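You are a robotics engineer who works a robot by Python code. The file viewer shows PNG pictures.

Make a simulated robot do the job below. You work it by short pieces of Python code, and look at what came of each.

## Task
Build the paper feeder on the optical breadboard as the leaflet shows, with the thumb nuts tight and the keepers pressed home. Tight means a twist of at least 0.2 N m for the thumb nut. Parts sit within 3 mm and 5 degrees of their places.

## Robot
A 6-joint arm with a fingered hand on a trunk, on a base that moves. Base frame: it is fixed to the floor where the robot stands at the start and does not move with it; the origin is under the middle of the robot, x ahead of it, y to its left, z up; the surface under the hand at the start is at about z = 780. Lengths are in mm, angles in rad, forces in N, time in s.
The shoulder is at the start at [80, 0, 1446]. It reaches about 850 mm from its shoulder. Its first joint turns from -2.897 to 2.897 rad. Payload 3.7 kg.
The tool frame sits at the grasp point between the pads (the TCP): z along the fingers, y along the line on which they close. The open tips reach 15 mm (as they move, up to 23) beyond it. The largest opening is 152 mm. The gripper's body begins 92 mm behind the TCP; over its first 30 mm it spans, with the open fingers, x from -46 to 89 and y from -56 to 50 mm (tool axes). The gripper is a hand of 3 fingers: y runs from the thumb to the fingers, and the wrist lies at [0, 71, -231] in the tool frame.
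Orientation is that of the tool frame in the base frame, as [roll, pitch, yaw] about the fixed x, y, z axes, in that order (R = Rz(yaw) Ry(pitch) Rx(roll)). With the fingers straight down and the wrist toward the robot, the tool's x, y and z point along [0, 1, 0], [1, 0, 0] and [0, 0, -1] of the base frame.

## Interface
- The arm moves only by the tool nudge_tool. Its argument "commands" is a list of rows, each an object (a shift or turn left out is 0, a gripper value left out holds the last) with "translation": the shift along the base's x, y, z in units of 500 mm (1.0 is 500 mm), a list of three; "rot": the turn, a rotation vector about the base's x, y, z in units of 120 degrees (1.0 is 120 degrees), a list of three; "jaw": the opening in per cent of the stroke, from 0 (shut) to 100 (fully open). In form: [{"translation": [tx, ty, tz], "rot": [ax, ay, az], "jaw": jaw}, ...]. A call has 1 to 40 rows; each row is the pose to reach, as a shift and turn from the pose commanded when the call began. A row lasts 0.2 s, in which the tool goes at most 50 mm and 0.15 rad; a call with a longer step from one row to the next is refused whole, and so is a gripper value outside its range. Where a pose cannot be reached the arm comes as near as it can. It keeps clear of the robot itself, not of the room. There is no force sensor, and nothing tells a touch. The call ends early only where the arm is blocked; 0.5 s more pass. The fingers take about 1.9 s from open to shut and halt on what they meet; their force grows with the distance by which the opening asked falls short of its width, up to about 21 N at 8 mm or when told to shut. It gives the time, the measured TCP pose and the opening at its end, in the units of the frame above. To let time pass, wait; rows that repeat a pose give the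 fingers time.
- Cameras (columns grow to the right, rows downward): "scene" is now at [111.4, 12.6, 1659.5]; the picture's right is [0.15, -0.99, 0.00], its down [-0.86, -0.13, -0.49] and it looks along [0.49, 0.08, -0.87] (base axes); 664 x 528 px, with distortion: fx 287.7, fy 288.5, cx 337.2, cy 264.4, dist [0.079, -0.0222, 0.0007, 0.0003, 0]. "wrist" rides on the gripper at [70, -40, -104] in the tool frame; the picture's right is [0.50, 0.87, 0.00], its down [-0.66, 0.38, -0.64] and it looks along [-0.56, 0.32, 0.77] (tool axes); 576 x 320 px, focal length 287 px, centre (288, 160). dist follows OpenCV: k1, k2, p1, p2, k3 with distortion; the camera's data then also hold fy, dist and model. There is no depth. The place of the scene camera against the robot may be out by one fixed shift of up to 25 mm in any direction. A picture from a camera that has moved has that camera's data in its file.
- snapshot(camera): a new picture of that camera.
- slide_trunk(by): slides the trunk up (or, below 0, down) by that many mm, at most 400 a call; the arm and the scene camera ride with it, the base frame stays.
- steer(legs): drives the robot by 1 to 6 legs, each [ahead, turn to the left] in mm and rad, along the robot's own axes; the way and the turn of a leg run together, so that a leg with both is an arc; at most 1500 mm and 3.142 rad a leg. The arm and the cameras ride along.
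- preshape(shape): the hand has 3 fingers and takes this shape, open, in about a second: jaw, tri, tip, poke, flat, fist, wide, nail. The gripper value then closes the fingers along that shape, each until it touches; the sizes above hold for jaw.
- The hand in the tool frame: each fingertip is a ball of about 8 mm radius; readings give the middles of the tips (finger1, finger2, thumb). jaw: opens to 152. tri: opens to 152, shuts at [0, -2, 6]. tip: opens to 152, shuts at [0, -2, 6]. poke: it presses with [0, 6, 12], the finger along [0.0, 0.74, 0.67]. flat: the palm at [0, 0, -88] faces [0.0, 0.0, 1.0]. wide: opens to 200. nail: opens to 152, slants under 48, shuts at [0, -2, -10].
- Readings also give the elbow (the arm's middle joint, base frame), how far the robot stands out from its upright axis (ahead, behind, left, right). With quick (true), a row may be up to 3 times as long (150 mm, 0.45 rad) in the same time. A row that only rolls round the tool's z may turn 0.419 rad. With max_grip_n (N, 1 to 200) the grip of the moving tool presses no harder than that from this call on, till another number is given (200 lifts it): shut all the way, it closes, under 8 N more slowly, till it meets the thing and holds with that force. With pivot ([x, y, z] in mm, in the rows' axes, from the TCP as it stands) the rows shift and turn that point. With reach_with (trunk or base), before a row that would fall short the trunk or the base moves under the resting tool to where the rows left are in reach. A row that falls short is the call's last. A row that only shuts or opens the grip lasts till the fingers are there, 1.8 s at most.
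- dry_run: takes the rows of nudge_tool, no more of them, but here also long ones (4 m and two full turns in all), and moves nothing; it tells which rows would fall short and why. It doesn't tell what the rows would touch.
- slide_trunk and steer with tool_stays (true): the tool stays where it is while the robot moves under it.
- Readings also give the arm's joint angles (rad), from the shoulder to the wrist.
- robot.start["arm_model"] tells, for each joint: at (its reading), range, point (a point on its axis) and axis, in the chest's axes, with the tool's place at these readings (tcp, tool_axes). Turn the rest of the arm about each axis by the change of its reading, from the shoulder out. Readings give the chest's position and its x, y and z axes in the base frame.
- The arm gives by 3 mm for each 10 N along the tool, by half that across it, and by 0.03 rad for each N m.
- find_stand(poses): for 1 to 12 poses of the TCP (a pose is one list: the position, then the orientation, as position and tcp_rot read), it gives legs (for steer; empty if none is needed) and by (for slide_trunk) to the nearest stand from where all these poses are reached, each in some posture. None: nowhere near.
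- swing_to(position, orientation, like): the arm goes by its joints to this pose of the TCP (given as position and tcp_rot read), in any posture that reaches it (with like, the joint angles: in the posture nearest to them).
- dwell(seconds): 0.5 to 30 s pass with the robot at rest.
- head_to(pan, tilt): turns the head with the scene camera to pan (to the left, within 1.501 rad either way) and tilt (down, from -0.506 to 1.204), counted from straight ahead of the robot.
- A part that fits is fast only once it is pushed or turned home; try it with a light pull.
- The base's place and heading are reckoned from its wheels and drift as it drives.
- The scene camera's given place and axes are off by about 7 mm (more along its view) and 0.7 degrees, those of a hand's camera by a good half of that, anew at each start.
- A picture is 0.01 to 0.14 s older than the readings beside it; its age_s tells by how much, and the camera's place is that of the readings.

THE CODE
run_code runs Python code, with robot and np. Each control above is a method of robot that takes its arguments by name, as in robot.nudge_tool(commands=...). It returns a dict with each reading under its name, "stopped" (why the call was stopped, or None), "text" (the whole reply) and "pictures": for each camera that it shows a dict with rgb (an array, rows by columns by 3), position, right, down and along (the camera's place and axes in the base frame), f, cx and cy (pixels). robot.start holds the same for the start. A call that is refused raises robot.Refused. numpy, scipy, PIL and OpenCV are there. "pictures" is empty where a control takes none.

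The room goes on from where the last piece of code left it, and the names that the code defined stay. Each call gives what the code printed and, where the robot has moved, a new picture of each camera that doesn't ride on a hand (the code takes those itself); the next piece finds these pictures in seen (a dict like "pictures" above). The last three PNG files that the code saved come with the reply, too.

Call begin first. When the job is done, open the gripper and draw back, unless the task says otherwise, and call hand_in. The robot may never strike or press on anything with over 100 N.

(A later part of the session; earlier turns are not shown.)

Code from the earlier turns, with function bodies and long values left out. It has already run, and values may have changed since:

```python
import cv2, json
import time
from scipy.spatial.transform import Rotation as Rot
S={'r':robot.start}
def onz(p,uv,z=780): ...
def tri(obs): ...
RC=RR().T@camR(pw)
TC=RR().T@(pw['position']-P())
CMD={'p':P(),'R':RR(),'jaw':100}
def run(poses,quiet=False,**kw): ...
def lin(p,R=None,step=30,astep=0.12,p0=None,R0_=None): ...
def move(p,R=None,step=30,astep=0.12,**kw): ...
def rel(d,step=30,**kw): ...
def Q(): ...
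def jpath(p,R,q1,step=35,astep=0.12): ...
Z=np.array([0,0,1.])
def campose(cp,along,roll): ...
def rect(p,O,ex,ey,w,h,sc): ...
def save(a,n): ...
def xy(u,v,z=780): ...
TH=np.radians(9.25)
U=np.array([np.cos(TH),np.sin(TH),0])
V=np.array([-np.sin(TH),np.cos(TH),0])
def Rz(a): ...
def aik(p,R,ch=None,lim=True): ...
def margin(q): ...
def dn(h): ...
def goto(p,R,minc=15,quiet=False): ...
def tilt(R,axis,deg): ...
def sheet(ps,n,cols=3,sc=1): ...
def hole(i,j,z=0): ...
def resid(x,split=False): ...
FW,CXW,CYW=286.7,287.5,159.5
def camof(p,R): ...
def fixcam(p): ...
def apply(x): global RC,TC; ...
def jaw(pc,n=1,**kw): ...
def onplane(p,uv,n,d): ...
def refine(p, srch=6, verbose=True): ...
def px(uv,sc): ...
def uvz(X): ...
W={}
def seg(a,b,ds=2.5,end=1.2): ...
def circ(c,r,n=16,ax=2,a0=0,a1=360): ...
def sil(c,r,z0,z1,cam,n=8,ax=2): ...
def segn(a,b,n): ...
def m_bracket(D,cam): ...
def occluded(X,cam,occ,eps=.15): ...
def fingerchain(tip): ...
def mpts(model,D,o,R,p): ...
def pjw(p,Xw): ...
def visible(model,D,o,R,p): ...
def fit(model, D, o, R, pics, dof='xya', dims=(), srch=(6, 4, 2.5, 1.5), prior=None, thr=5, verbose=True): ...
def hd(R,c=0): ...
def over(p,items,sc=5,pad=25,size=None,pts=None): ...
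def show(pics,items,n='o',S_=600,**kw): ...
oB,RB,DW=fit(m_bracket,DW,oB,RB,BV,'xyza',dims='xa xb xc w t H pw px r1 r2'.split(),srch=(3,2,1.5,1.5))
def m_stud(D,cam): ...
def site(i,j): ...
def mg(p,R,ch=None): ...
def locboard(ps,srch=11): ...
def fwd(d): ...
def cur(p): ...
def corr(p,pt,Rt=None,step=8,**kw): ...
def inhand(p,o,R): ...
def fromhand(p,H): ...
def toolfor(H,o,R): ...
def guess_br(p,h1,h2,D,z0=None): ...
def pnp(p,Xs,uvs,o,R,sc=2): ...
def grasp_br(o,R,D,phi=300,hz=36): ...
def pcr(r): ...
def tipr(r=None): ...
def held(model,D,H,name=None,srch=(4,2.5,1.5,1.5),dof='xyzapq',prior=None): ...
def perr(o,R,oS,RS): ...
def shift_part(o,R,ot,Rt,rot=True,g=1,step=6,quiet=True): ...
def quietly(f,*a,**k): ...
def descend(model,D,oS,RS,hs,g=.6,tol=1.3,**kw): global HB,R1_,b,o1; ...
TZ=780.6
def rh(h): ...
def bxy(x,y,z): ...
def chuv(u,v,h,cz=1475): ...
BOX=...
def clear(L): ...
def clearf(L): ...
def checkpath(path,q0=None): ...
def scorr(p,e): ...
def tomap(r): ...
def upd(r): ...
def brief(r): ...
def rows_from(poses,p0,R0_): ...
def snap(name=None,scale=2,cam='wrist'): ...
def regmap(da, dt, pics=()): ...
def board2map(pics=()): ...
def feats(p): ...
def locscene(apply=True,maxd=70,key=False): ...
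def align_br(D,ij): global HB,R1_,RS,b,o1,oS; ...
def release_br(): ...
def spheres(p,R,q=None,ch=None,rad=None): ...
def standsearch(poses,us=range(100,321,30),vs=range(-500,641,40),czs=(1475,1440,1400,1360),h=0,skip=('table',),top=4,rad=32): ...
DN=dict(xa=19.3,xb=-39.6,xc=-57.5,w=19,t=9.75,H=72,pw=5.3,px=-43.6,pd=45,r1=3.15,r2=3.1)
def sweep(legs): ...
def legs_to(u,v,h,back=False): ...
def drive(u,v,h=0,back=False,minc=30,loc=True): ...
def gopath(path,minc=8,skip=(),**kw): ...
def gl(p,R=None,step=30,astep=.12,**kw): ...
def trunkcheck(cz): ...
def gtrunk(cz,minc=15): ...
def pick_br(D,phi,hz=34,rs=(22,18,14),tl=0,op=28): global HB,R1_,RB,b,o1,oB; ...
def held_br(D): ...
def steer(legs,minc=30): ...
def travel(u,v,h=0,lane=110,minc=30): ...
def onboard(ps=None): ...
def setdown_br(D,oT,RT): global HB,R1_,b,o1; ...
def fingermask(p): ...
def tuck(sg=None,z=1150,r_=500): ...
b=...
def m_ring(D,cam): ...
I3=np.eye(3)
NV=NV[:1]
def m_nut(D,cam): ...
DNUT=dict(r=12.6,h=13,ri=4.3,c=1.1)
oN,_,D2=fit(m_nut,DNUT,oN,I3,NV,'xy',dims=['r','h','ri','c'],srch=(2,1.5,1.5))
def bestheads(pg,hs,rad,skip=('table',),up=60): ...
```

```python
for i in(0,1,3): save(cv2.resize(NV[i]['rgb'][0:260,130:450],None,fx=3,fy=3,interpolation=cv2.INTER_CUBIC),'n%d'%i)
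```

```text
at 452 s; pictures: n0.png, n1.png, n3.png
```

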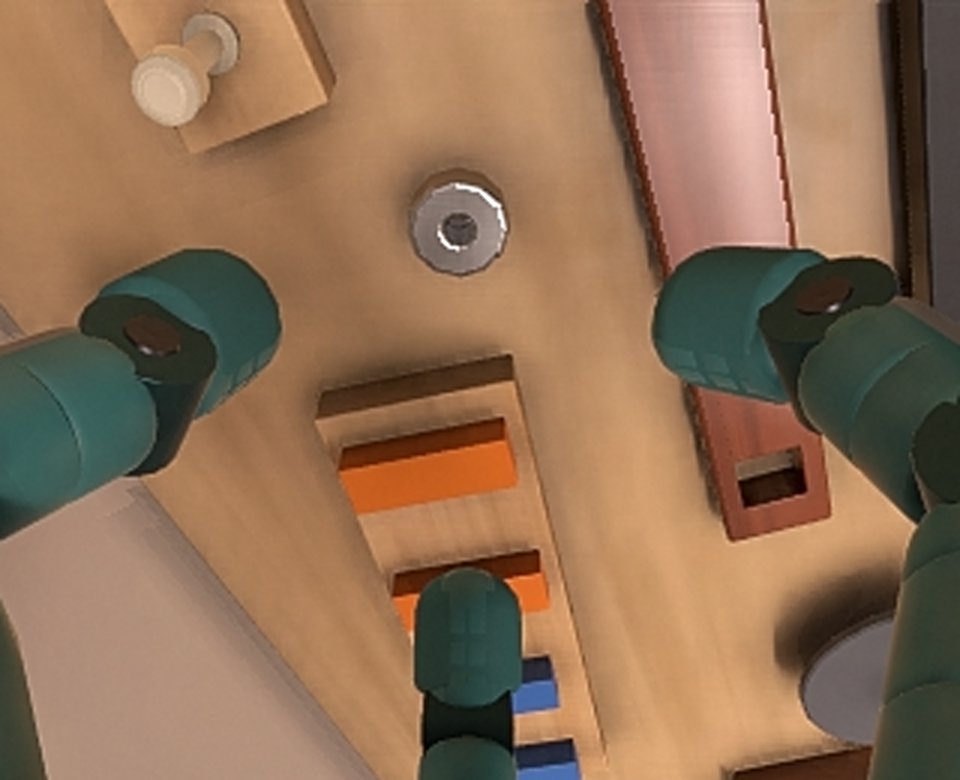

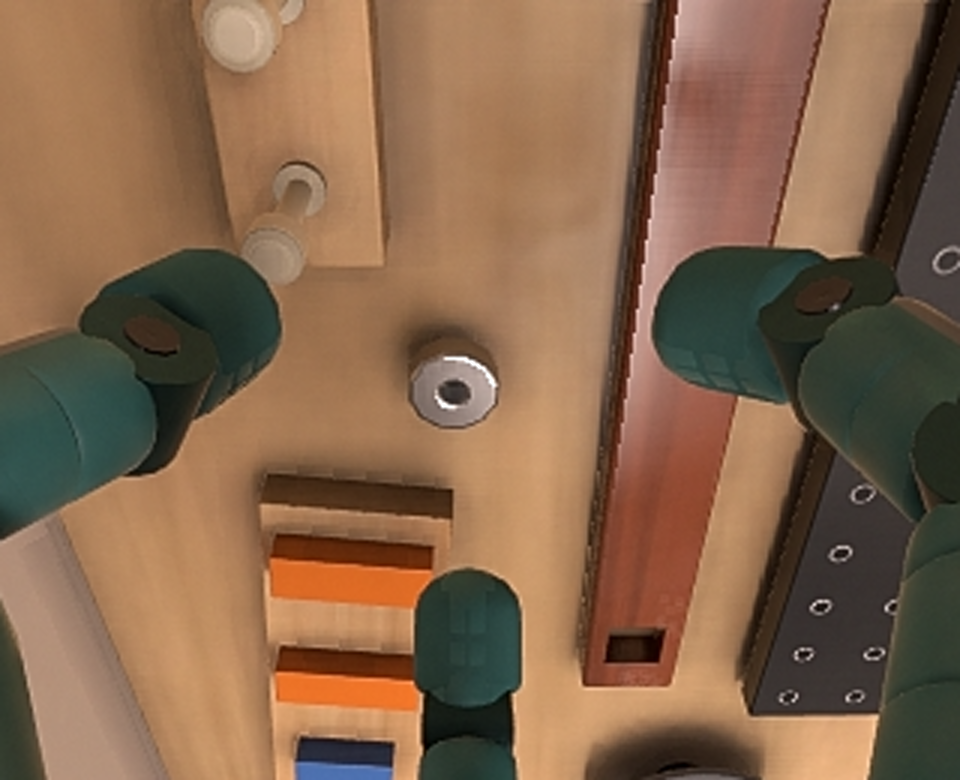

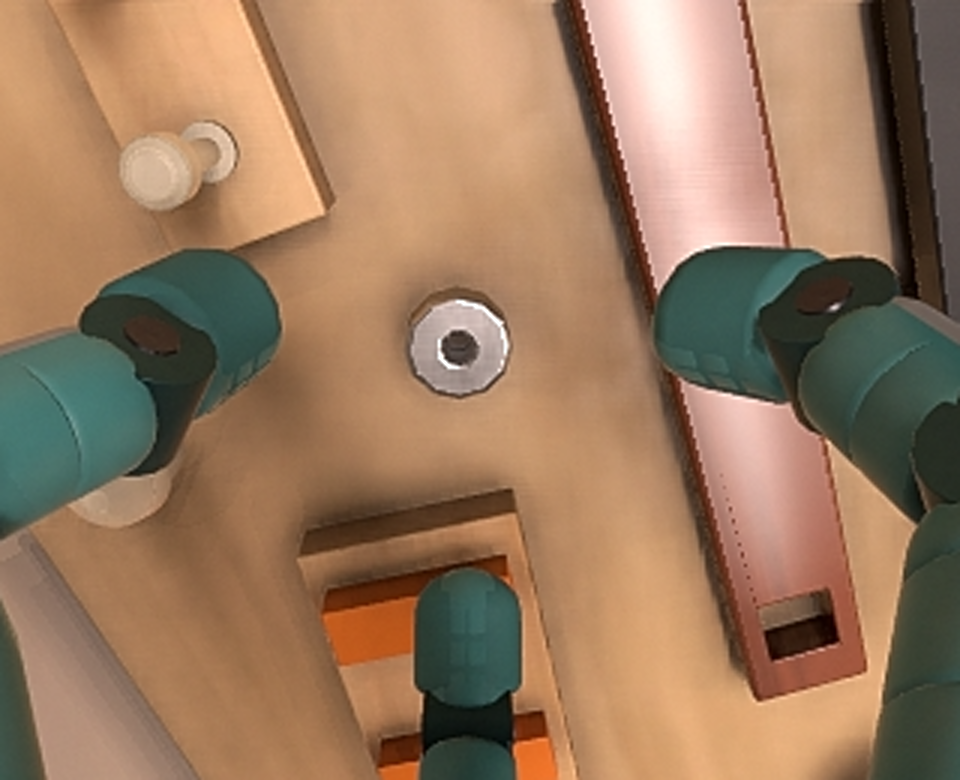

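```python
def cp(uv): return px(uv,3)+[130,0]
T={'trayTopNear':((515,378),(452,519),(515,513)),'trayTopFar':((316,419),(260,503),(299,557)),'kTopFar':((339,472),(271,565),(321,616)),'kTopFar2':((357,515),(272,598),(338,667)),'kBotFar':((343,450),(276,534),(326,590)),'kTopNear':((508,437),(433,575),None),'kBotNear':((503,418),(433,545),(506,554)),'blk':((327,103),(384,265),(325,213)),'peg':((164,91),(272,257),(156,174)),'bar':((731,541),(583,686),(757,700))}
for k,v in T.items():
    X,e=tri([(NV[i],cp(a)) for i,a in zip((0,1,3),v) if a]);print(k,uvz(X).round(1),np.abs(e).max());W[k]=X
```

```text
trayTopNear [ 771.  -312.8  794.3] 0.6
trayTopFar [ 830.  -319.9  794.9] 0.2
kTopFar [ 824.5 -311.4  812.8] 0.6
kTopFar2 [ 828.3 -292.2  808.9] 0.7
kBotFar [ 826.5 -308.7  797.1] 0.4
kTopNear [ 776.2 -305.6  811.2] 0.8
kBotNear [ 777.6 -302.2  795.5] 0.3
blk [ 786.6 -399.9  798.2] 0.4
peg [ 804.3 -419.6  835.4] 0.3
bar [ 723.2 -227.5  794.2] 0.3
at 452 s; pictures: none, as the robot has not moved
```

```python
BOX['pins']=(797,812,-605,-412,837);BOX['pinblock']=(784,825,-605,-400,799);BOX['tray']=(771,850,-318,-112,795);BOX['keepers']=(776,850,-309,-125,812);BOX['barD']=(690,724,-575,-225,795);BOX['knob1']=(836,862,-370,-344,820)
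DNUT=dict(r=12.6,h=13.5,ri=4.35,c=1.1)
print(bestheads(oN+Z*15,range(145,180,5),26))
def pick_nut(h,tl=0,op=26,hz=9.3):
    global oN,b,HN
    Rg=tilt(dn(h),V,-tl)
    def gp(): return oN+Z*hz-Rg[:,2]*6
    jaw(pcr(op))
    if not gl(gp()+Z*45,Rg,quiet=True): return False
    b=snap();oN,_,_=fit(m_nut,DNUT,oN,I3,[b],'xy',srch=(6,4,2,1.5))
    if not gl(gp()+Z*10,Rg,10,minc=2,skip=('table',),quiet=True): return False
    b=snap();oN,_,_=fit(m_nut,DNUT,oN,I3,[b],'xy',srch=(4,2,1.5));d=gp()-cur(b)[0];print('d',d.round(1))
    move(CMD['p']+d,None,4)
    for r_ in(21,17,14): jaw(pcr(r_),2);print(tipr())
    rel([0,0,8],4,quiet=True);rel([0,0,40],15,quiet=True)
    b=snap('w');o=b['tp']+b['tR']@[0,0,6]-Z*hz
    o,R,_=fit(m_nut,DNUT,o,I3,[b],'xy',srch=(5,3,1.5));HN=inhand(b,o,R);print(HN[0],tipr());show([b],[(m_nut,DNUT,o,R)]);return True
pick_nut(163)
```

```text
[(145, 0.76, 'keepers', -3), (150, 0.65, 'keepers', -1), (155, 0.55, 'tray', 2), (160, 0.43, 'tray', 4), (165, 0.31, 'tray', 6), (170, 0.19, 'knob1', 6), (175, 0.06, 'knob1', 6)]
fit n [60] med 0.34 uvz [ 768.94 -362.08  780.6 ] yaw -9.25 zax [0. 0. 1.] {}
fit n [56] med 0.38 uvz [ 766.99 -360.05  780.6 ] yaw -9.25 zax [0. 0. 1.] {}
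d [ -2.1   1.  -10.9]
t458 uvz [ 769.4 -359.7  796.5] h 163.0 w 35.0 m 0.48 cz 1422  
[[18.6, 4.0], [17.5, 3.4], [20.7, 4.8]]
[[18.6, 4.0], [17.5, 3.4], [18.9, 4.1]]
[[18.6, 4.0], [17.5, 3.4], [18.9, 4.1]]
fit n [44] med 0.24 uvz [ 766.05 -359.31  827.3 ] yaw -9.25 zax [0. 0. 1.] {}
[-1.136  0.958 15.299] [[18.6, 4.0], [17.5, 3.4], [18.9, 4.1]]
at 462 s; pictures: scene, w.png, o.png
```

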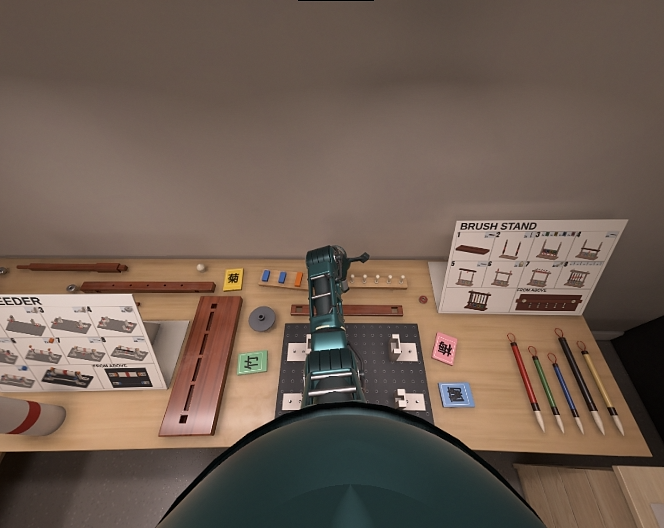

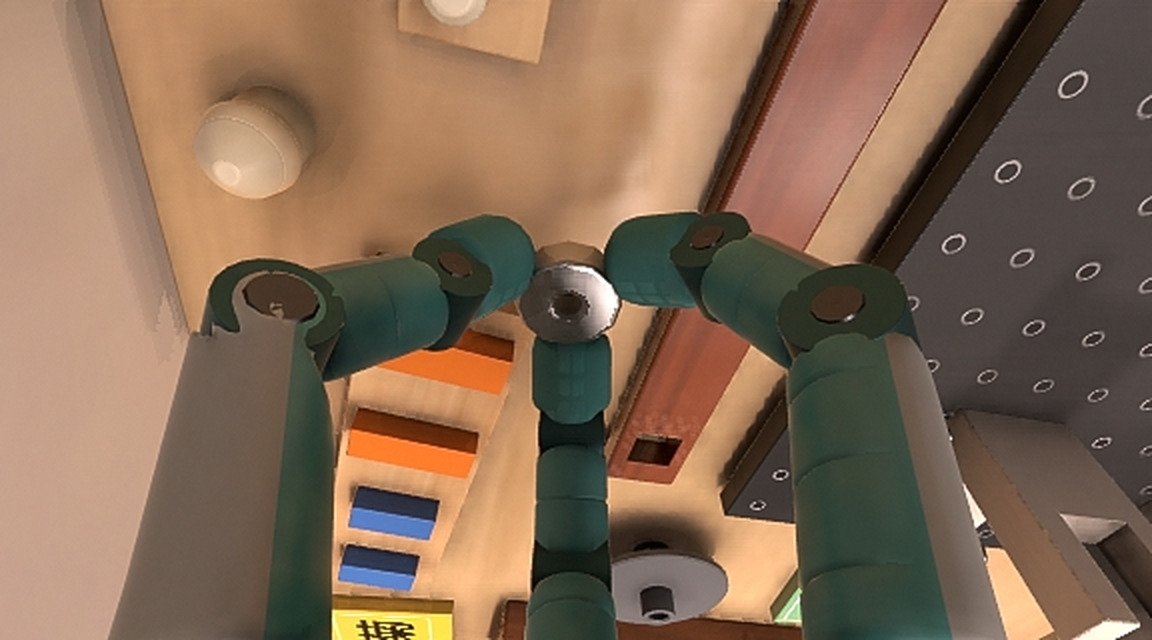

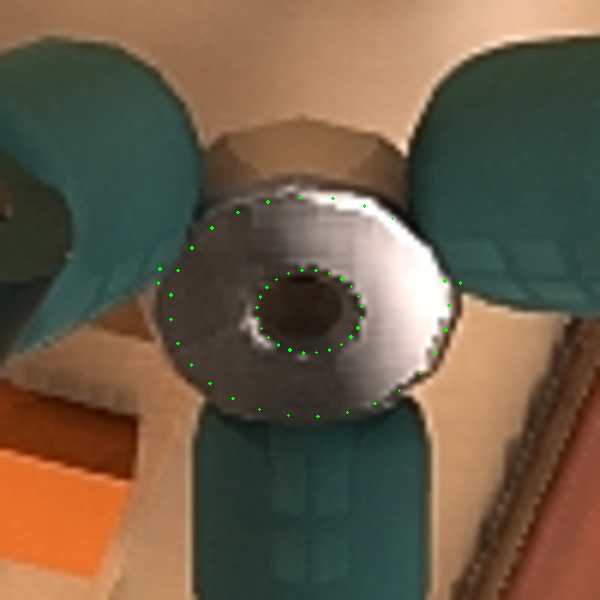

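```python
rel([0,0,70]);gtrunk(1475);gl(xy(640,-400,980),dn(140));travel(100,-410)
def fingergap(h,ij,D,r,zt):
    # least distance between the fingers and the upright when the tips are zt above the board
    o,R=site(*ij);p=o+Z*(zt+6);Rt=dn(h);m=1e9
    for ang in(30,150,270):
        c=fingerchain(np.array([r*np.cos(np.radians(ang)),r*np.sin(np.radians(ang)),6]))
        for (a,ra),(b_,rb),w in zip(c[:-1],c[1:],(9.5,10,12)):
            for t in np.linspace(0,1,8):
                x=R.T@(p+Rt@(a+(b_-a)*t)-o);m=min(m,np.linalg.norm(x-np.clip(x,[D['xc'],-D['w'],0],[D['xb'],D['w'],D['H']]))-w)
    return round(m,1)
for ij,D in(((7,14),DW),((2,14),DN)):
    print([(d,fingergap(90.5+d,ij,D,20,19),fingergap(90.5+d,ij,D,26,19)) for d in(0,8,12,16,20,24)])
for ij in[(7,14),(2,14),(7,1),(2,1)]:
    print(ij,[(h,mg(hole(*ij,25),dn(h-12)),mg(hole(*ij,25),dn(h+12)),mg(hole(*ij,90),dn(h))) for h in((90,-150) if ij[1]>8 else(-90,30))])
```

```text
t463 uvz [ 767.3 -360.4  913.4] h 163.0 w 29.5 m 0.28 cz 1422  
t464 uvz [ 766.  -360.6  966. ] h 163.0 w 29.5 m 0.28 cz 1474  
t466 uvz [ 640.3 -399.6  981.3] h 140.0 w 29.3 m 0.53 cz 1474  
loc: inl 124 / 363 vspan -1016.0 850.0 shift [ 0.7 -3.8] turn -0.51
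base [  99. -411.] 0.6
[(0, np.float64(10.5), np.float64(11.2)), (8, np.float64(4.3), np.float64(4.9)), (12, np.float64(1.2), np.float64(1.8)), (16, np.float64(-2.0), np.float64(-1.3)), (20, np.float64(-5.2), np.float64(-4.2)), (24, np.float64(-8.4), np.float64(-6.8))]
[(0, np.float64(14.9), np.float64(15.4)), (8, np.float64(9.7), np.float64(10.1)), (12, np.float64(6.9), np.float64(7.1)), (16, np.float64(4.0), np.float64(4.1)), (20, np.float64(1.1), np.float64(1.1)), (24, np.float64(-1.9), np.float64(-1.9))]
(7, 14) [(90, 0.57, 0.84, 0.62), (-150, 0.94, 0.75, 0.76)]
(2, 14) [(90, 0.65, 0.93, 0.59), (-150, 0.89, 0.62, 0.55)]
(7, 1) [(-90, 0.88, 0.63, 0.6), (30, -9, -9, -9)]
(2, 1) [(-90, 0.91, 0.63, 0.57), (30, 0.03, 0.03, -0.26)]
at 475 s; pictures: scene
```

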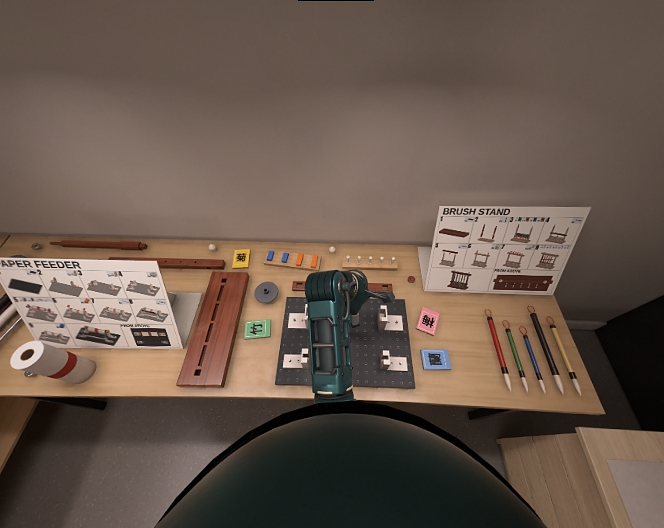

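```python
def nutpose(name=None,H=None):
    b=refine(snap(name),verbose=False);a,R=cur(b);t=b['tips']
    c=np.array([0,-.3,13.5 if H is None else H[0][2]])
    o,Rn,_=quietly(fit,m_nut,DNUT,a+R@c,I3,[b],'xyz',srch=(4,2,1.5,1.5),prior=np.array([1.5,1.5,.1,0,0,0]))
    return b,o,inhand(b,o,Rn)
ij=(2,14);h0=90.5;oS=hole(*ij)
gl(xy(470,-480,960),dn(h0));onboard()
gl(oS+Z*(80+13.5),dn(h0));gl(oS+Z*(32+13.5),dn(h0),15,minc=2)
b,o1,HN=nutpose('w');print(HN[0],uvz(o1)-uvz(oS));show([b],[(m_nut,DNUT,o1,I3)],pts=[oS+Z*21.5,oS+Z*9.75])
```

```text
t477 uvz [ 469.5 -478.3  958.1] h 90.4 w 29.6 m 0.17 cz 1475  
board shift [-2.9 -0.5 -0.2] 0.0 rings [73] med 0.04
t479 uvz [ 449.4 -578.2  891.8] h 90.5 w 29.4 m 0.59 cz 1475  
t480 uvz [ 450.1 -577.3  843.1] h 90.5 w 29.4 m 0.73 cz 1475  
[-0.061 -0.655 12.301] [-1.381  1.19  31.643]
at 480 s; pictures: scene, w.png, o.png
```

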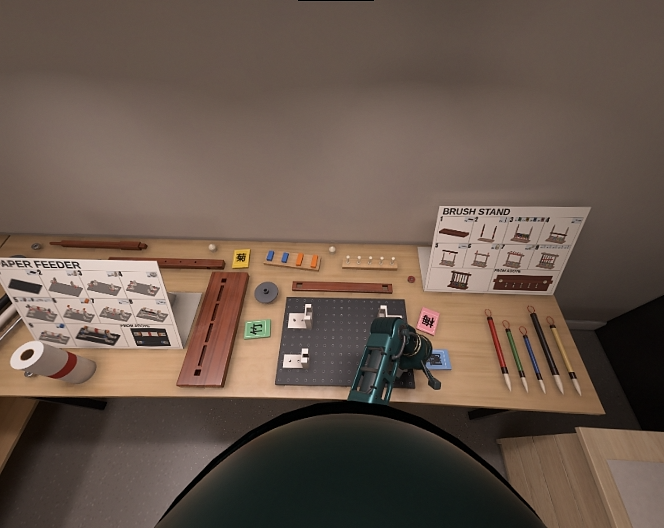

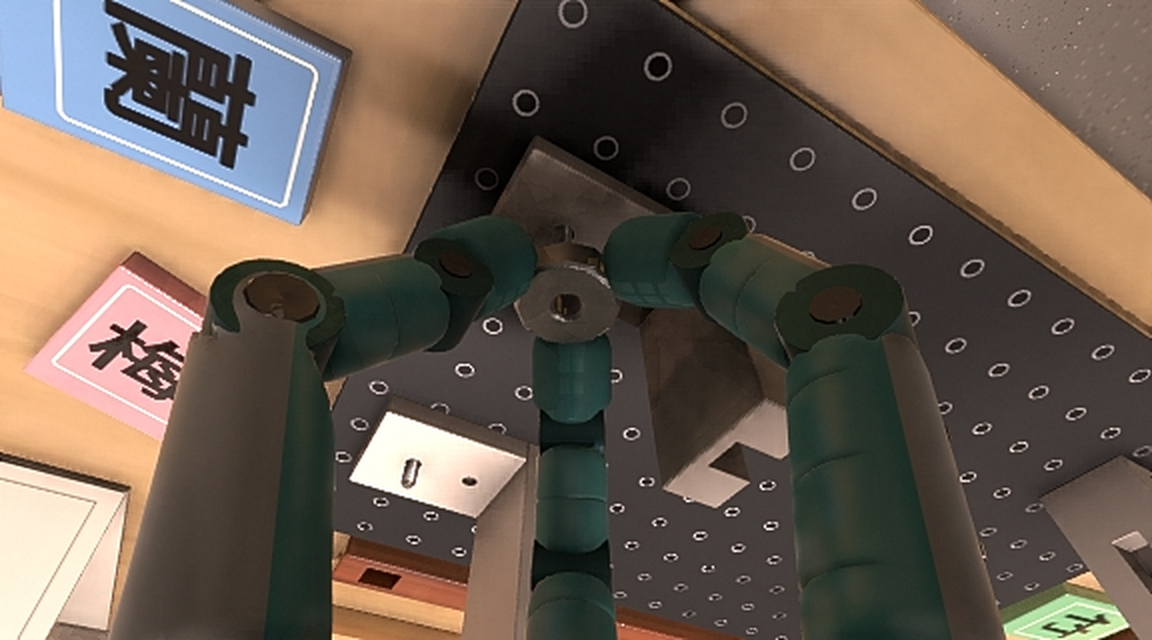

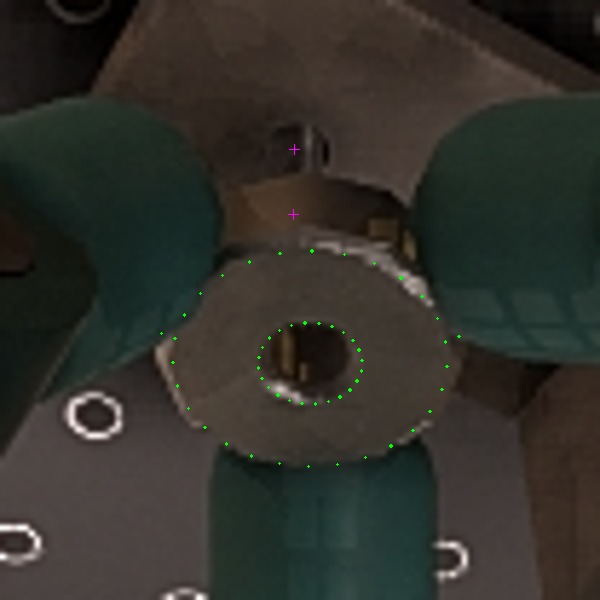

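```python
HNv=np.array([-.2,-.65,12.6])
def nutnow(name=None):
    b=refine(snap(name),verbose=False);a,R=cur(b);return b,a+R@HNv
b,o1=nutnow()
for h in(26,24,22.5,21,19.5,18,16.5,15):
    d=(oS-o1)*.7;d[2]=oS[2]+h-o1[2];move(CMD['p']+d,None,3,quiet=True);b,o1=nutnow()
    _,o2,H2=nutpose()
    print(h,'nut',(uvz(o1)-uvz(oS)).round(2),'lag',(cur(b)[0]-CMD['p']).round(1),'inhand',H2[0].round(1),tipr())
    if o1[2]-oS[2]-h>1.1 or H2[0][2]<11: break
snap('w');
```

```text
26 nut [ 0.39  0.05 25.95] lag [-0.9  1.4 -1.6] inhand [ 0.  -0.9 12. ] [[17.2, 3.8], [17.5, 3.4], [18.9, 4.1]]
24 nut [ 0.33 -0.31 23.91] lag [-0.6  1.1 -1.7] inhand [-0.  -0.7 12.2] [[17.2, 3.8], [17.5, 3.4], [18.9, 4.1]]
22.5 nut [-0.7  -0.35 22.69] lag [-1.4  0.7 -1.5] inhand [-0.  -0.7 12.2] [[17.2, 3.8], [17.5, 3.4], [18.9, 4.1]]
21 nut [-0.77  0.66 21.45] lag [-2.   1.4 -1.1] inhand [-0.  -0.7 12.2] [[17.2, 3.8], [17.5, 3.4], [18.9, 4.1]]
19.5 nut [ 0.35  0.6  19.68] lag [-1.5  1.8 -0.9] inhand [ 0.  -0.7 12.1] [[17.2, 3.8], [17.5, 3.4], [18.9, 4.1]]
18 nut [ 0.05 -0.31 18.  ] lag [-1.5  1.3 -0.9] inhand [ 0.1 -0.6 12. ] [[17.2, 3.8], [17.5, 3.4], [18.9, 4.1]]
16.5 nut [-0.19 -0.06 16.65] lag [-1.7  1.3 -0.7] inhand [ 0.1 -0.7 11.6] [[17.2, 3.8], [17.5, 3.4], [18.9, 4.1]]
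15 nut [ 0.4   0.16 14.56] lag [-1.3  1.6 -1.2] inhand [ 0.1 -0.7 11.5] [[17.2, 3.8], [17.5, 3.4], [18.9, 4.1]]
at 487 s; pictures: scene, w.png
```

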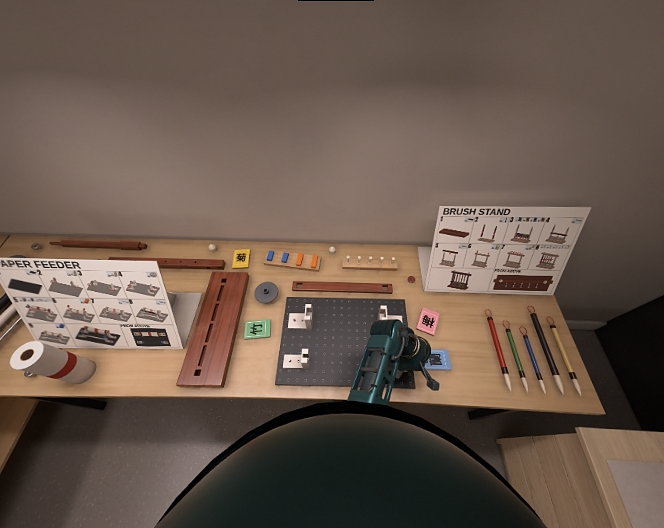

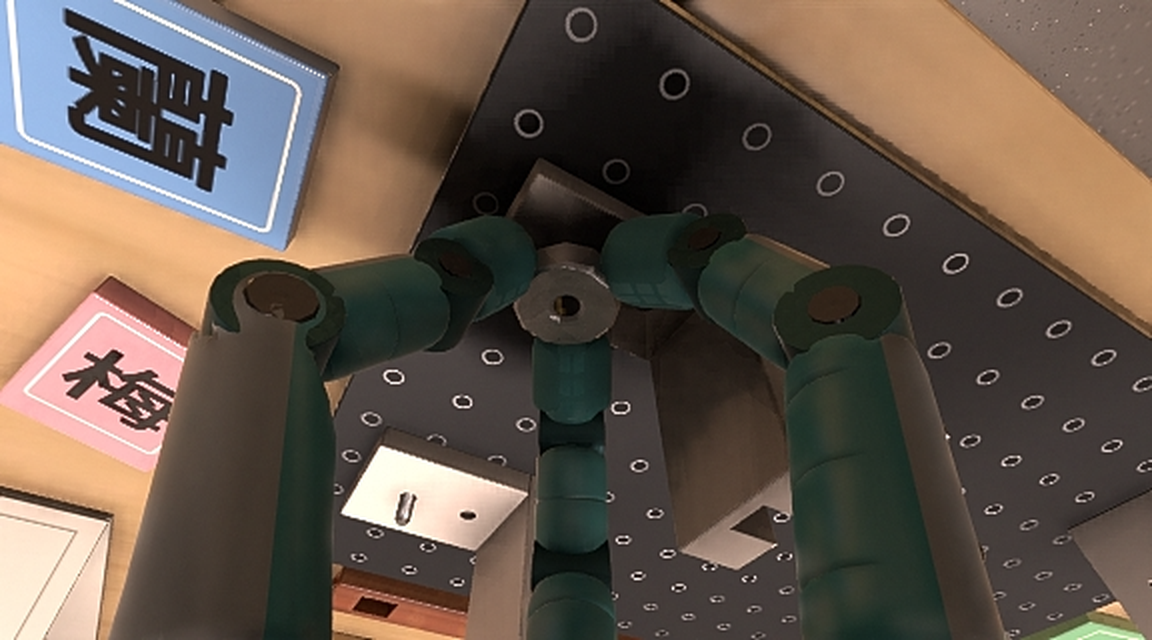

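```python
for k in range(6):
    move(CMD['p']-Z*1,None,3,quiet=True);b,o1=nutnow();_,o2,H2=nutpose()
    print('cmd',round(CMD['p'][2]-oS[2]-12.6,1),'nut',(uvz(o1)-uvz(oS)).round(2),'seen',round(o2[2]-oS[2],2),'lag',(cur(b)[0]-CMD['p']).round(1),'inhand',H2[0].round(1),tipr())
    if cur(b)[0][2]-CMD['p'][2]>1 or H2[0][2]<10: break
snap('w');
```

```text
cmd 14.7 nut [ 0.44  0.13 14.31] seen 15.51 lag [-1.3  1.6 -0.4] inhand [ 0.1 -0.7 11.4] [[17.2, 3.8], [17.5, 3.4], [18.9, 4.1]]
cmd 13.7 nut [ 0.51  0.12 14.27] seen 15.43 lag [-1.2  1.6  0.5] inhand [ 0.1 -0.6 11.4] [[17.2, 3.8], [17.5, 3.4], [18.9, 4.1]]
cmd 12.7 nut [ 0.51  0.12 14.  ] seen 15.35 lag [-1.2  1.6  1.3] inhand [ 0.1 -0.6 11.3] [[17.2, 3.8], [17.5, 3.4], [18.9, 4.1]]
at 489 s; pictures: scene, w.png
```

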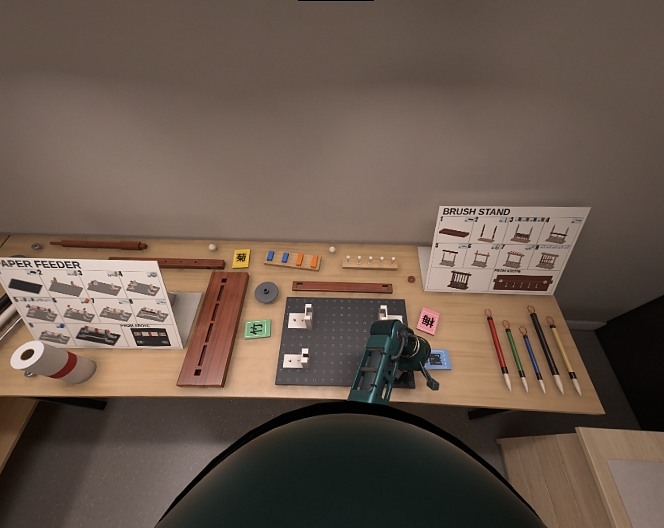

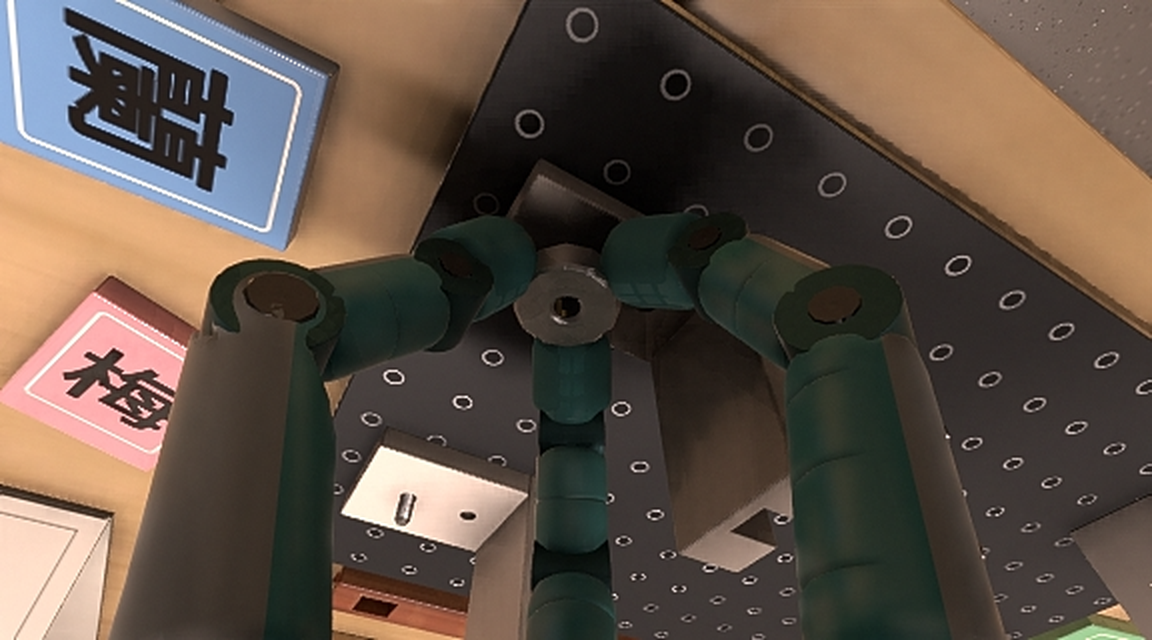

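```python
def nutz(z0,name=None):
    b=refine(snap(name),verbose=False)
    o,_,_=quietly(fit,m_nut,DNUT,oS+Z*z0,I3,[b],'z',srch=(3,2,1.5,1.5));return b,o[2]-oS[2]
OFF=cur(b)[0]-CMD['p'];OFF[2]=-1.1
ROFF=cur(b)[1]@CMD['R'].T;print(Rot.from_matrix(ROFF).as_rotvec(),OFF)
def npose(h,zn,press=0):
    R=dn(h0+h);return oS+Z*(zn+14.3-press)-R@[-.2,-.6,0]-OFF,ROFF.T@R
def arc(ha,hb,zn,press=0,st=9):
    n=int(np.ceil(abs(hb-ha)/st));return [npose(ha+(hb-ha)*k/n,zn,press) for k in range(1,n+1)]
JO,JC=23,7
run([(CMD['p'],tilt(CMD['R'],Z,-a)) for a in(6,12,17)]);jaw(JO)
zn=15.4;run(arc(-17,17,zn));b,zn=nutz(zn);print(zn);ims=[over(b,[(m_nut,DNUT,oS+Z*zn,I3)],300,size=90)]
t0=time.time()
for k in range(5):
    jaw(JC);run([npose(17,zn,3)]+arc(17,-17,zn,3),quiet=True);c=refine(snap(),verbose=False);ex_=hd(cur(c)[1],1)-h0;jaw(JO);run(arc(-17,17,zn,0,17),quiet=True)
    b,zn=nutz(zn);print(k,round(zn,2),'end angle',round(ex_,2),(uvz(cur(c)[0])-uvz(oS)).round(1));ims.append(over(b,[(m_nut,DNUT,oS+Z*zn,I3)],300,size=90))
print(time.time()-t0);sheet(ims,'o',6)
```

```text
[ 0.001 -0.003  0.001] [-1.248  1.602 -1.1  ]
t490 uvz [ 452.4 -578.1  825.3] h 73.8 w 29.2 m 0.61 cz 1473  
t493 uvz [ 452.4 -579.   828.6] h 107.8 w 32.9 m 0.95 cz 1473  
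16.00330729045436
Traceback (most recent call last):
  File "code83", line 16, in <module>
    jaw(JC);run([npose(17,zn,3)]+arc(17,-17,zn,3),quiet=True);c=refine(snap(),verbose=False);ex_=hd(cur(c)[1],1)-h0;jaw(JO);run(arc(-17,17,zn,0,17),quiet=True)
                                                                                                                            ~~~^^^^^^^^^^^^^^^^^^^^^^^^^^^^^^^^
  File "code5", line 23, in run
    r=upd(robot.nudge_tool(commands=rows_from(ch,CMD['p'],CMD['R']),**kw))
          ~~~~~~~~~~~~~~~~^^^^^^^^^^^^^^^^^^^^^^^^^^^^^^^^^^^^^^^^^^^^^^^
Refused: row 1 steps farther than a row can; nothing moved
at 498 s; pictures: scene
```

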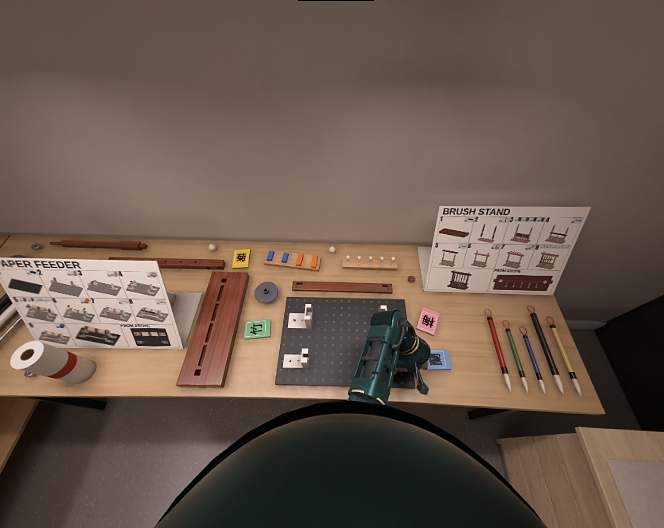

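```python
def arc(ha,hb,zn,press=0,st=8):
    n=int(np.ceil(abs(hb-ha)/st));return [npose(ha+(hb-ha)*k/n,zn,press) for k in range(1,n+1)]
run(arc(-17,17,zn));t0=time.time()
for k in range(5):
    jaw(JC);run([npose(17,zn,3)]+arc(17,-17,zn,3),quiet=True);c=refine(snap(),verbose=False);ex_=hd(cur(c)[1],1)-h0;jaw(JO);run(arc(-17,17,zn),quiet=True)
    b,zn=nutz(zn);print(k,round(zn,2),'end angle',round(ex_,2),(uvz(cur(c)[0])-uvz(oS)).round(1),tipr());ims.append(over(b,[(m_nut,DNUT,oS+Z*zn,I3)],300,size=90))
print(time.time()-t0);sheet(ims,'o',6)
```

```text
t499 uvz [ 451.1 -578.4  829.2] h 107.6 w 35.3 m 0.95 cz 1473  
0 15.63 end angle -17.13 [-0.2  0.6 28.6] [[25.4, 5.9], [26.1, 6.2], [24.9, 5.5]]
1 15.6 end angle -17.1 [-0.8  0.8 28.8] [[25.4, 6.7], [25.2, 5.5], [24.5, 5.0]]
2 15.55 end angle -16.93 [-0.1  0.4 28. ] [[25.6, 6.1], [24.4, 5.9], [26.5, 5.8]]
3 15.47 end angle -16.83 [-0.7  0.8 28.8] [[25.4, 5.5], [24.3, 6.0], [25.3, 5.4]]
4 15.24 end angle -17.03 [-0.6  0.4 28.5] [[25.3, 5.8], [24.2, 6.2], [25.8, 5.9]]
84.61064028739929
at 531 s; pictures: scene, o.png
```

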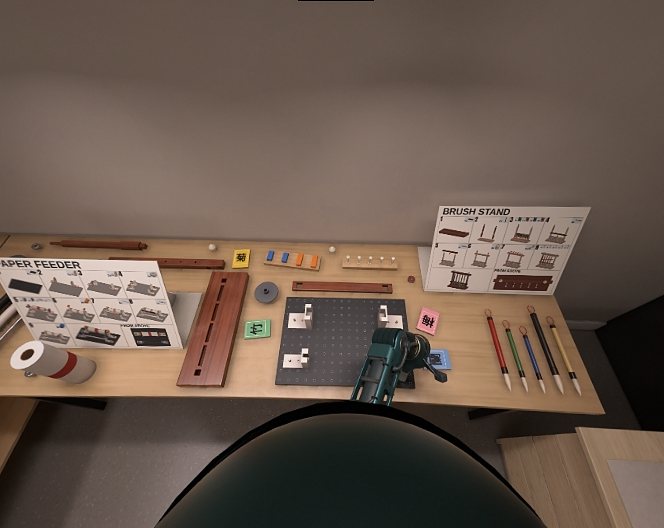

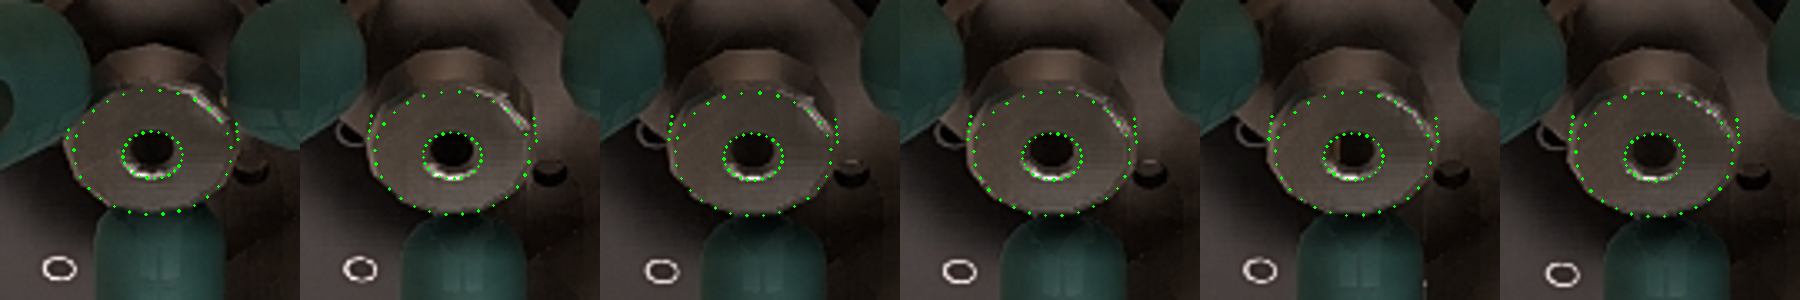

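```python
def strokes(n,amp,jc=None,jo=None):
    # hand starts open at +amp; pure rolls about the tool's z (clockwise from above = +z of the tool)
    jc=JC if jc is None else jc;jo=JO if jo is None else jo;p,R=CMD['p'],CMD['R'];k=int(np.ceil(2*amp/20));rows=[]
    def ro(a): return R@Rz(np.radians(a))
    for i in range(n):
        rows+=[(p,R,jc)]+[(p,ro(2*amp*j/k),jc) for j in range(1,k+1)]+[(p,ro(2*amp),jo)]+[(p,ro(2*amp*j/k),jo) for j in range(k-1,-1,-1)]
    return run(rows,quiet=True)
def recenter(b,amp,zn,press=0):
    R=dn(h0+amp);pt=oS+Z*(zn+14.3-press)-R@[-.2,-.6,0];a,Rc=cur(b)
    if np.abs(pt-a).max()>.8 or Rot.from_matrix(R@Rc.T).magnitude()>.012: corr(b,pt,R,quiet=True)
for k in range(2):
    t0=time.time();ts=S['r']['time_s'];strokes(6,17);t1=time.time();b,zn=nutz(zn-.5);recenter(b,17,zn-.25)
    print(round(zn,2),'sim',S['r']['time_s']-ts,'wall',round(t1-t0),round(time.time()-t1),(uvz(cur(b)[0])-uvz(oS)).round(1))
show([b],[(m_nut,DNUT,oS+Z*zn,I3)],size=200)
```

```text
14.63 sim 17.0 wall 28 3 [-0.4  0.8 30.7]
14.19 sim 16.399999999999977 wall 27 3 [-1.   0.1 28.2]
at 564 s; pictures: scene, o.png
```

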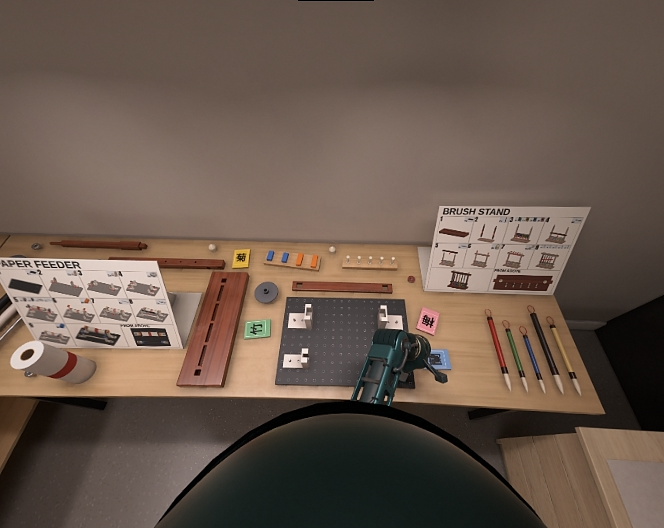

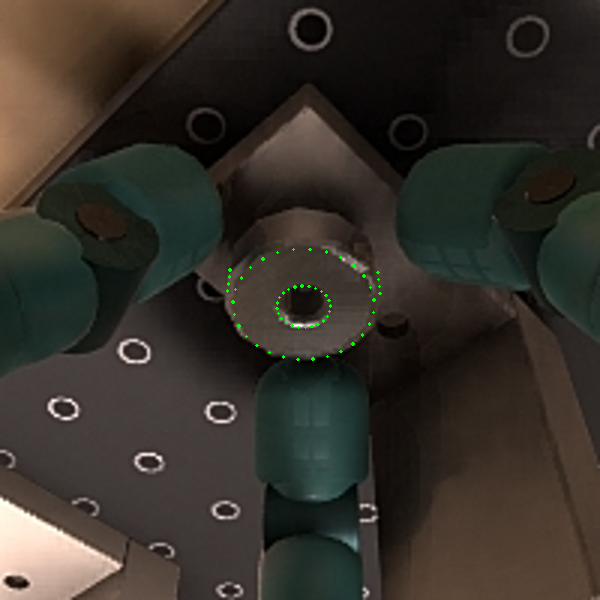

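```python
def rundown(amp,nb,n=6,stop=10.5):
    global zn,b
    hist=[round(zn,2)]
    for k in range(nb):
        r=strokes(n,amp)
        if r['stopped']: break
        b,zn=nutz(zn-n*2*amp/360*.9);recenter(b,amp,max(zn-.25,10.6));hist.append(round(zn,2))
        if zn<stop or(len(hist)>3 and hist[-3]-zn<.12): break
    print(hist);show([b],[(m_nut,DNUT,oS+Z*zn,I3)],size=160,S_=450)
rundown(17,7)
```

```text
[np.float64(14.19), np.float64(13.46), np.float64(13.01), np.float64(12.41), np.float64(11.94), np.float64(11.4), np.float64(11.76), np.float64(11.77)]
at 682 s; pictures: scene, o.png
```

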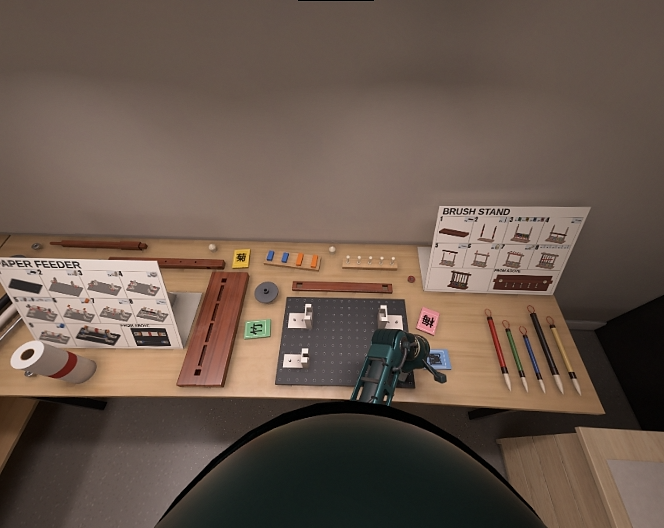

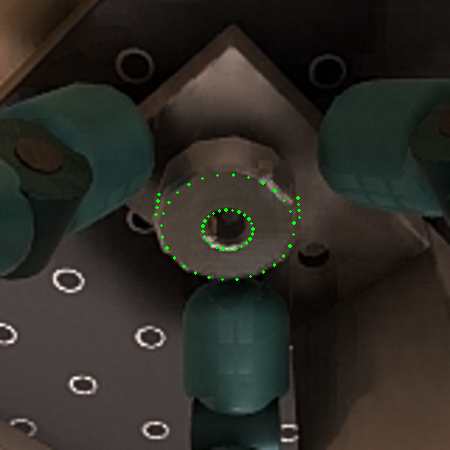

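```python
def yawnow():
    c=refine(snap(),verbose=False);return c,np.degrees(Rot.from_matrix(cur(c)[1]@CMD['R'].T).as_rotvec()[2])
def twist(amp,angs=(3,7,12,20),jc=0):
    p,R=CMD['p'],CMD['R'];jaw(jc,2);c,y0=yawnow();out=[];ims=[c]
    for a in angs:
        run(lin(p,R@Rz(np.radians(a)),astep=.04),quiet=True);c,y=yawnow();out.append((a,round(y,2)));ims.append(c)
    t=tipr();jaw(JO,2);c,y1=yawnow();ims.append(c);run(lin(p,R),quiet=True)
    print('lag deg: start',round(y0,2),out,'open',round(y1,2),'-> twist Nm',round(np.radians(y-y1)/.03,2),t)
    return ims
ims=twist(17)
sheet([rect(c,oS+Z*25.1+U*20+V*20,-V,-U,40,40,8) for c in ims],'o',6)
```

```text
lag deg: start -0.09 [(3, np.float64(0.24)), (7, np.float64(0.55)), (12, np.float64(0.82)), (20, np.float64(0.75))] open 0.24 -> twist Nm 0.3 [[17.7, 6.2], [16.7, 6.4], [18.5, 6.2]]
at 689 s; pictures: scene, o.png
```

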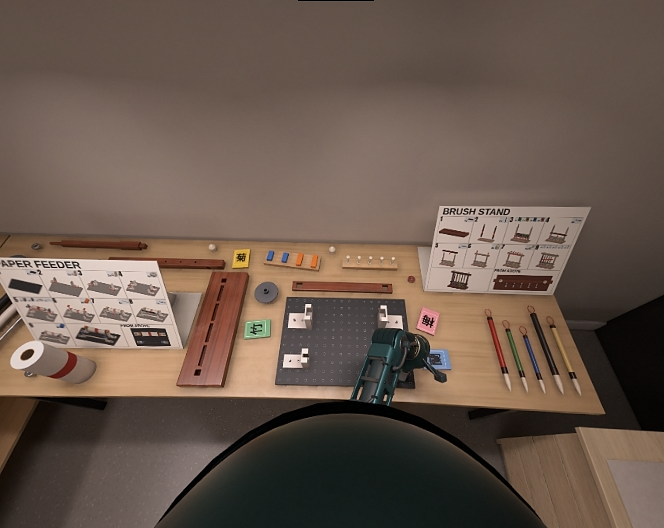

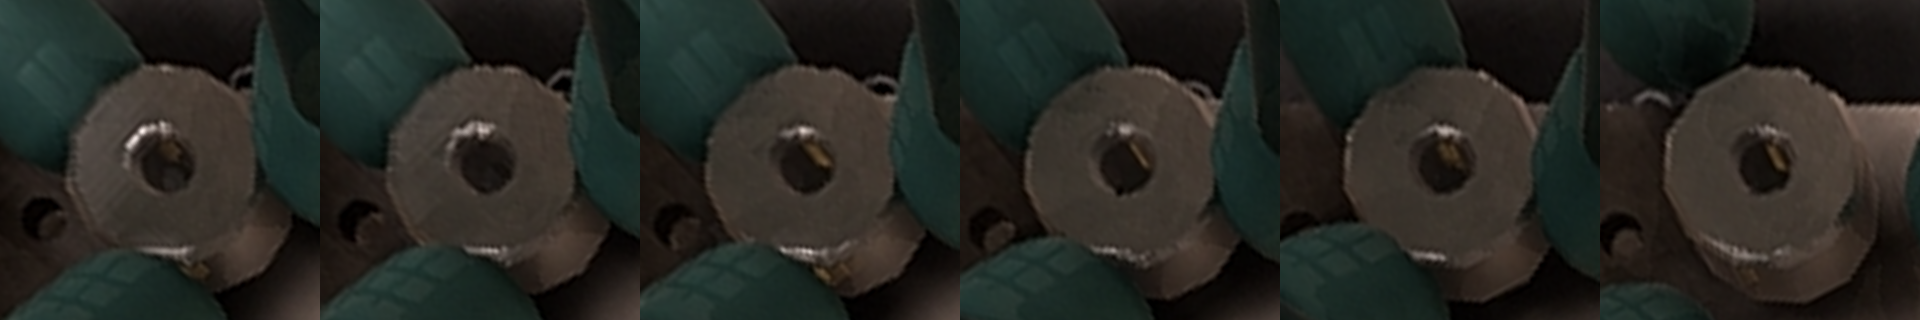

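```python
move(CMD['p'],dn(h0));rel([0,0,90],15);jaw(70)
def findlook(tg,dists,azs,els,minc=20,q0=None,rolls=range(0,360,20),n=1):
    o=[]
    for d in dists:
      for az in azs:
        for el in els:
          a,e=np.radians(az)+TH,np.radians(el);n_=np.array([np.cos(a)*np.cos(e),np.sin(a)*np.cos(e),np.sin(e)])
          for roll in rolls:
            p,R=campose(tg+n_*d,-n_,roll)
            for q in aik(p,R):
                if margin(q)<.1 or q[5]>0: continue
                c=clearf(spheres(p,R,q))
                if c>=minc: o.append((np.abs(q-Q()).max(),p,R,q,(d,az,el,roll,c)))
    o.sort(key=lambda a:a[0])
    for _,p,R,q,info in o[:12]:
        path=jpath(p,R,q);c,e,_=checkpath(path)
        if min(c.values())>=12 and e<8: print(info);return run(path)
    print('no look',len(o))
if findlook(oS+Z*17,[210],[-90,-110,-70],[14]):
    b=refine(snap('w'));show([b],[],pts=[oS+Z*9.75-V*12.6,oS+Z*25.1-V*11.5],size=90)
```

```text
t690 uvz [ 451.6 -578.   824.5] h 90.6 w 35.7 m 0.79 cz 1474  
t691 uvz [ 452.2 -576.9  912.4] h 90.8 w 35.7 m 0.52 cz 1474  
no look 0
at 693 s; pictures: scene
```

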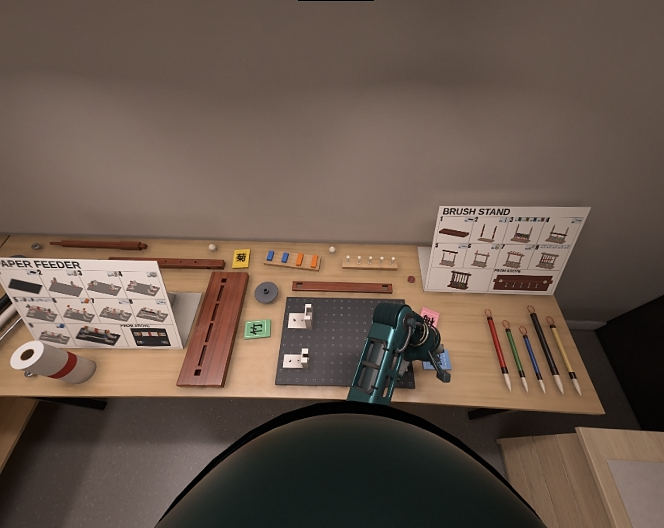

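```python
def findlook(tg,dists,azs,els,uvs=((288,160),),minc=20,rolls=range(0,360,20),go=True):
    for d in dists:
      o=[]
      for az in azs:
        for el in els:
          a,e=np.radians(az)+TH,np.radians(el);n_=np.array([np.cos(a)*np.cos(e),np.sin(a)*np.cos(e),np.sin(e)])
          for roll in rolls:
           for uv in uvs:
            p,R=campose(tg+n_*d,-n_,roll);v=np.array([(uv[0]-288)/FW,(uv[1]-160)/FW,1]);v/=np.linalg.norm(v);ax=np.cross(v,Z);s_=np.linalg.norm(ax)
            if s_>1e-6: R=R@RC@Rot.from_rotvec(ax/s_*np.arcsin(s_)).as_matrix()@RC.T;p=tg+n_*d-R@TC
            for q in aik(p,R):
                if margin(q)<.1 or q[5]>0: continue
                c=clearf(spheres(p,R,q))
                if c>=minc: o.append((np.abs(q-Q()).max(),p,R,q,(d,az,el,roll,uv,c)))
      o.sort(key=lambda a:a[0])
      for _,p,R,q,info in o[:10]:
        path=jpath(p,R,q);c,e,_=checkpath(path)
        if min(c.values())>=12 and e<8: print(info);return run(path) if go else True
    print('no look',len(o))
BOX['tiles']=(445,640,-735,-640,790)
if findlook(oS+Z*17,[190,220,260],[-60,-90,-120,-150,-180],[18],[(230,250),(350,250),(288,170)],minc=14,rolls=range(120,241,20)):
    b=refine(snap('w'));n_=b['position']-oS;n_[2]=0;n_/=np.linalg.norm(n_);show([b],[],pts=[oS+Z*9.75+n_*12.6,oS+Z*25.1+n_*11.5],size=90)
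```

```text
(220, -180, 18, 180, (288, 170), 22)
t694 uvz [ 371.4 -577.6  829.9] h 63.4 w 104.5 m 0.76 cz 1474  
rings 16 corr [-0.72 -0.07  0.82] [ 1.3 -0.5 -0.7]
at 694 s; pictures: scene, w.png, o.png
```

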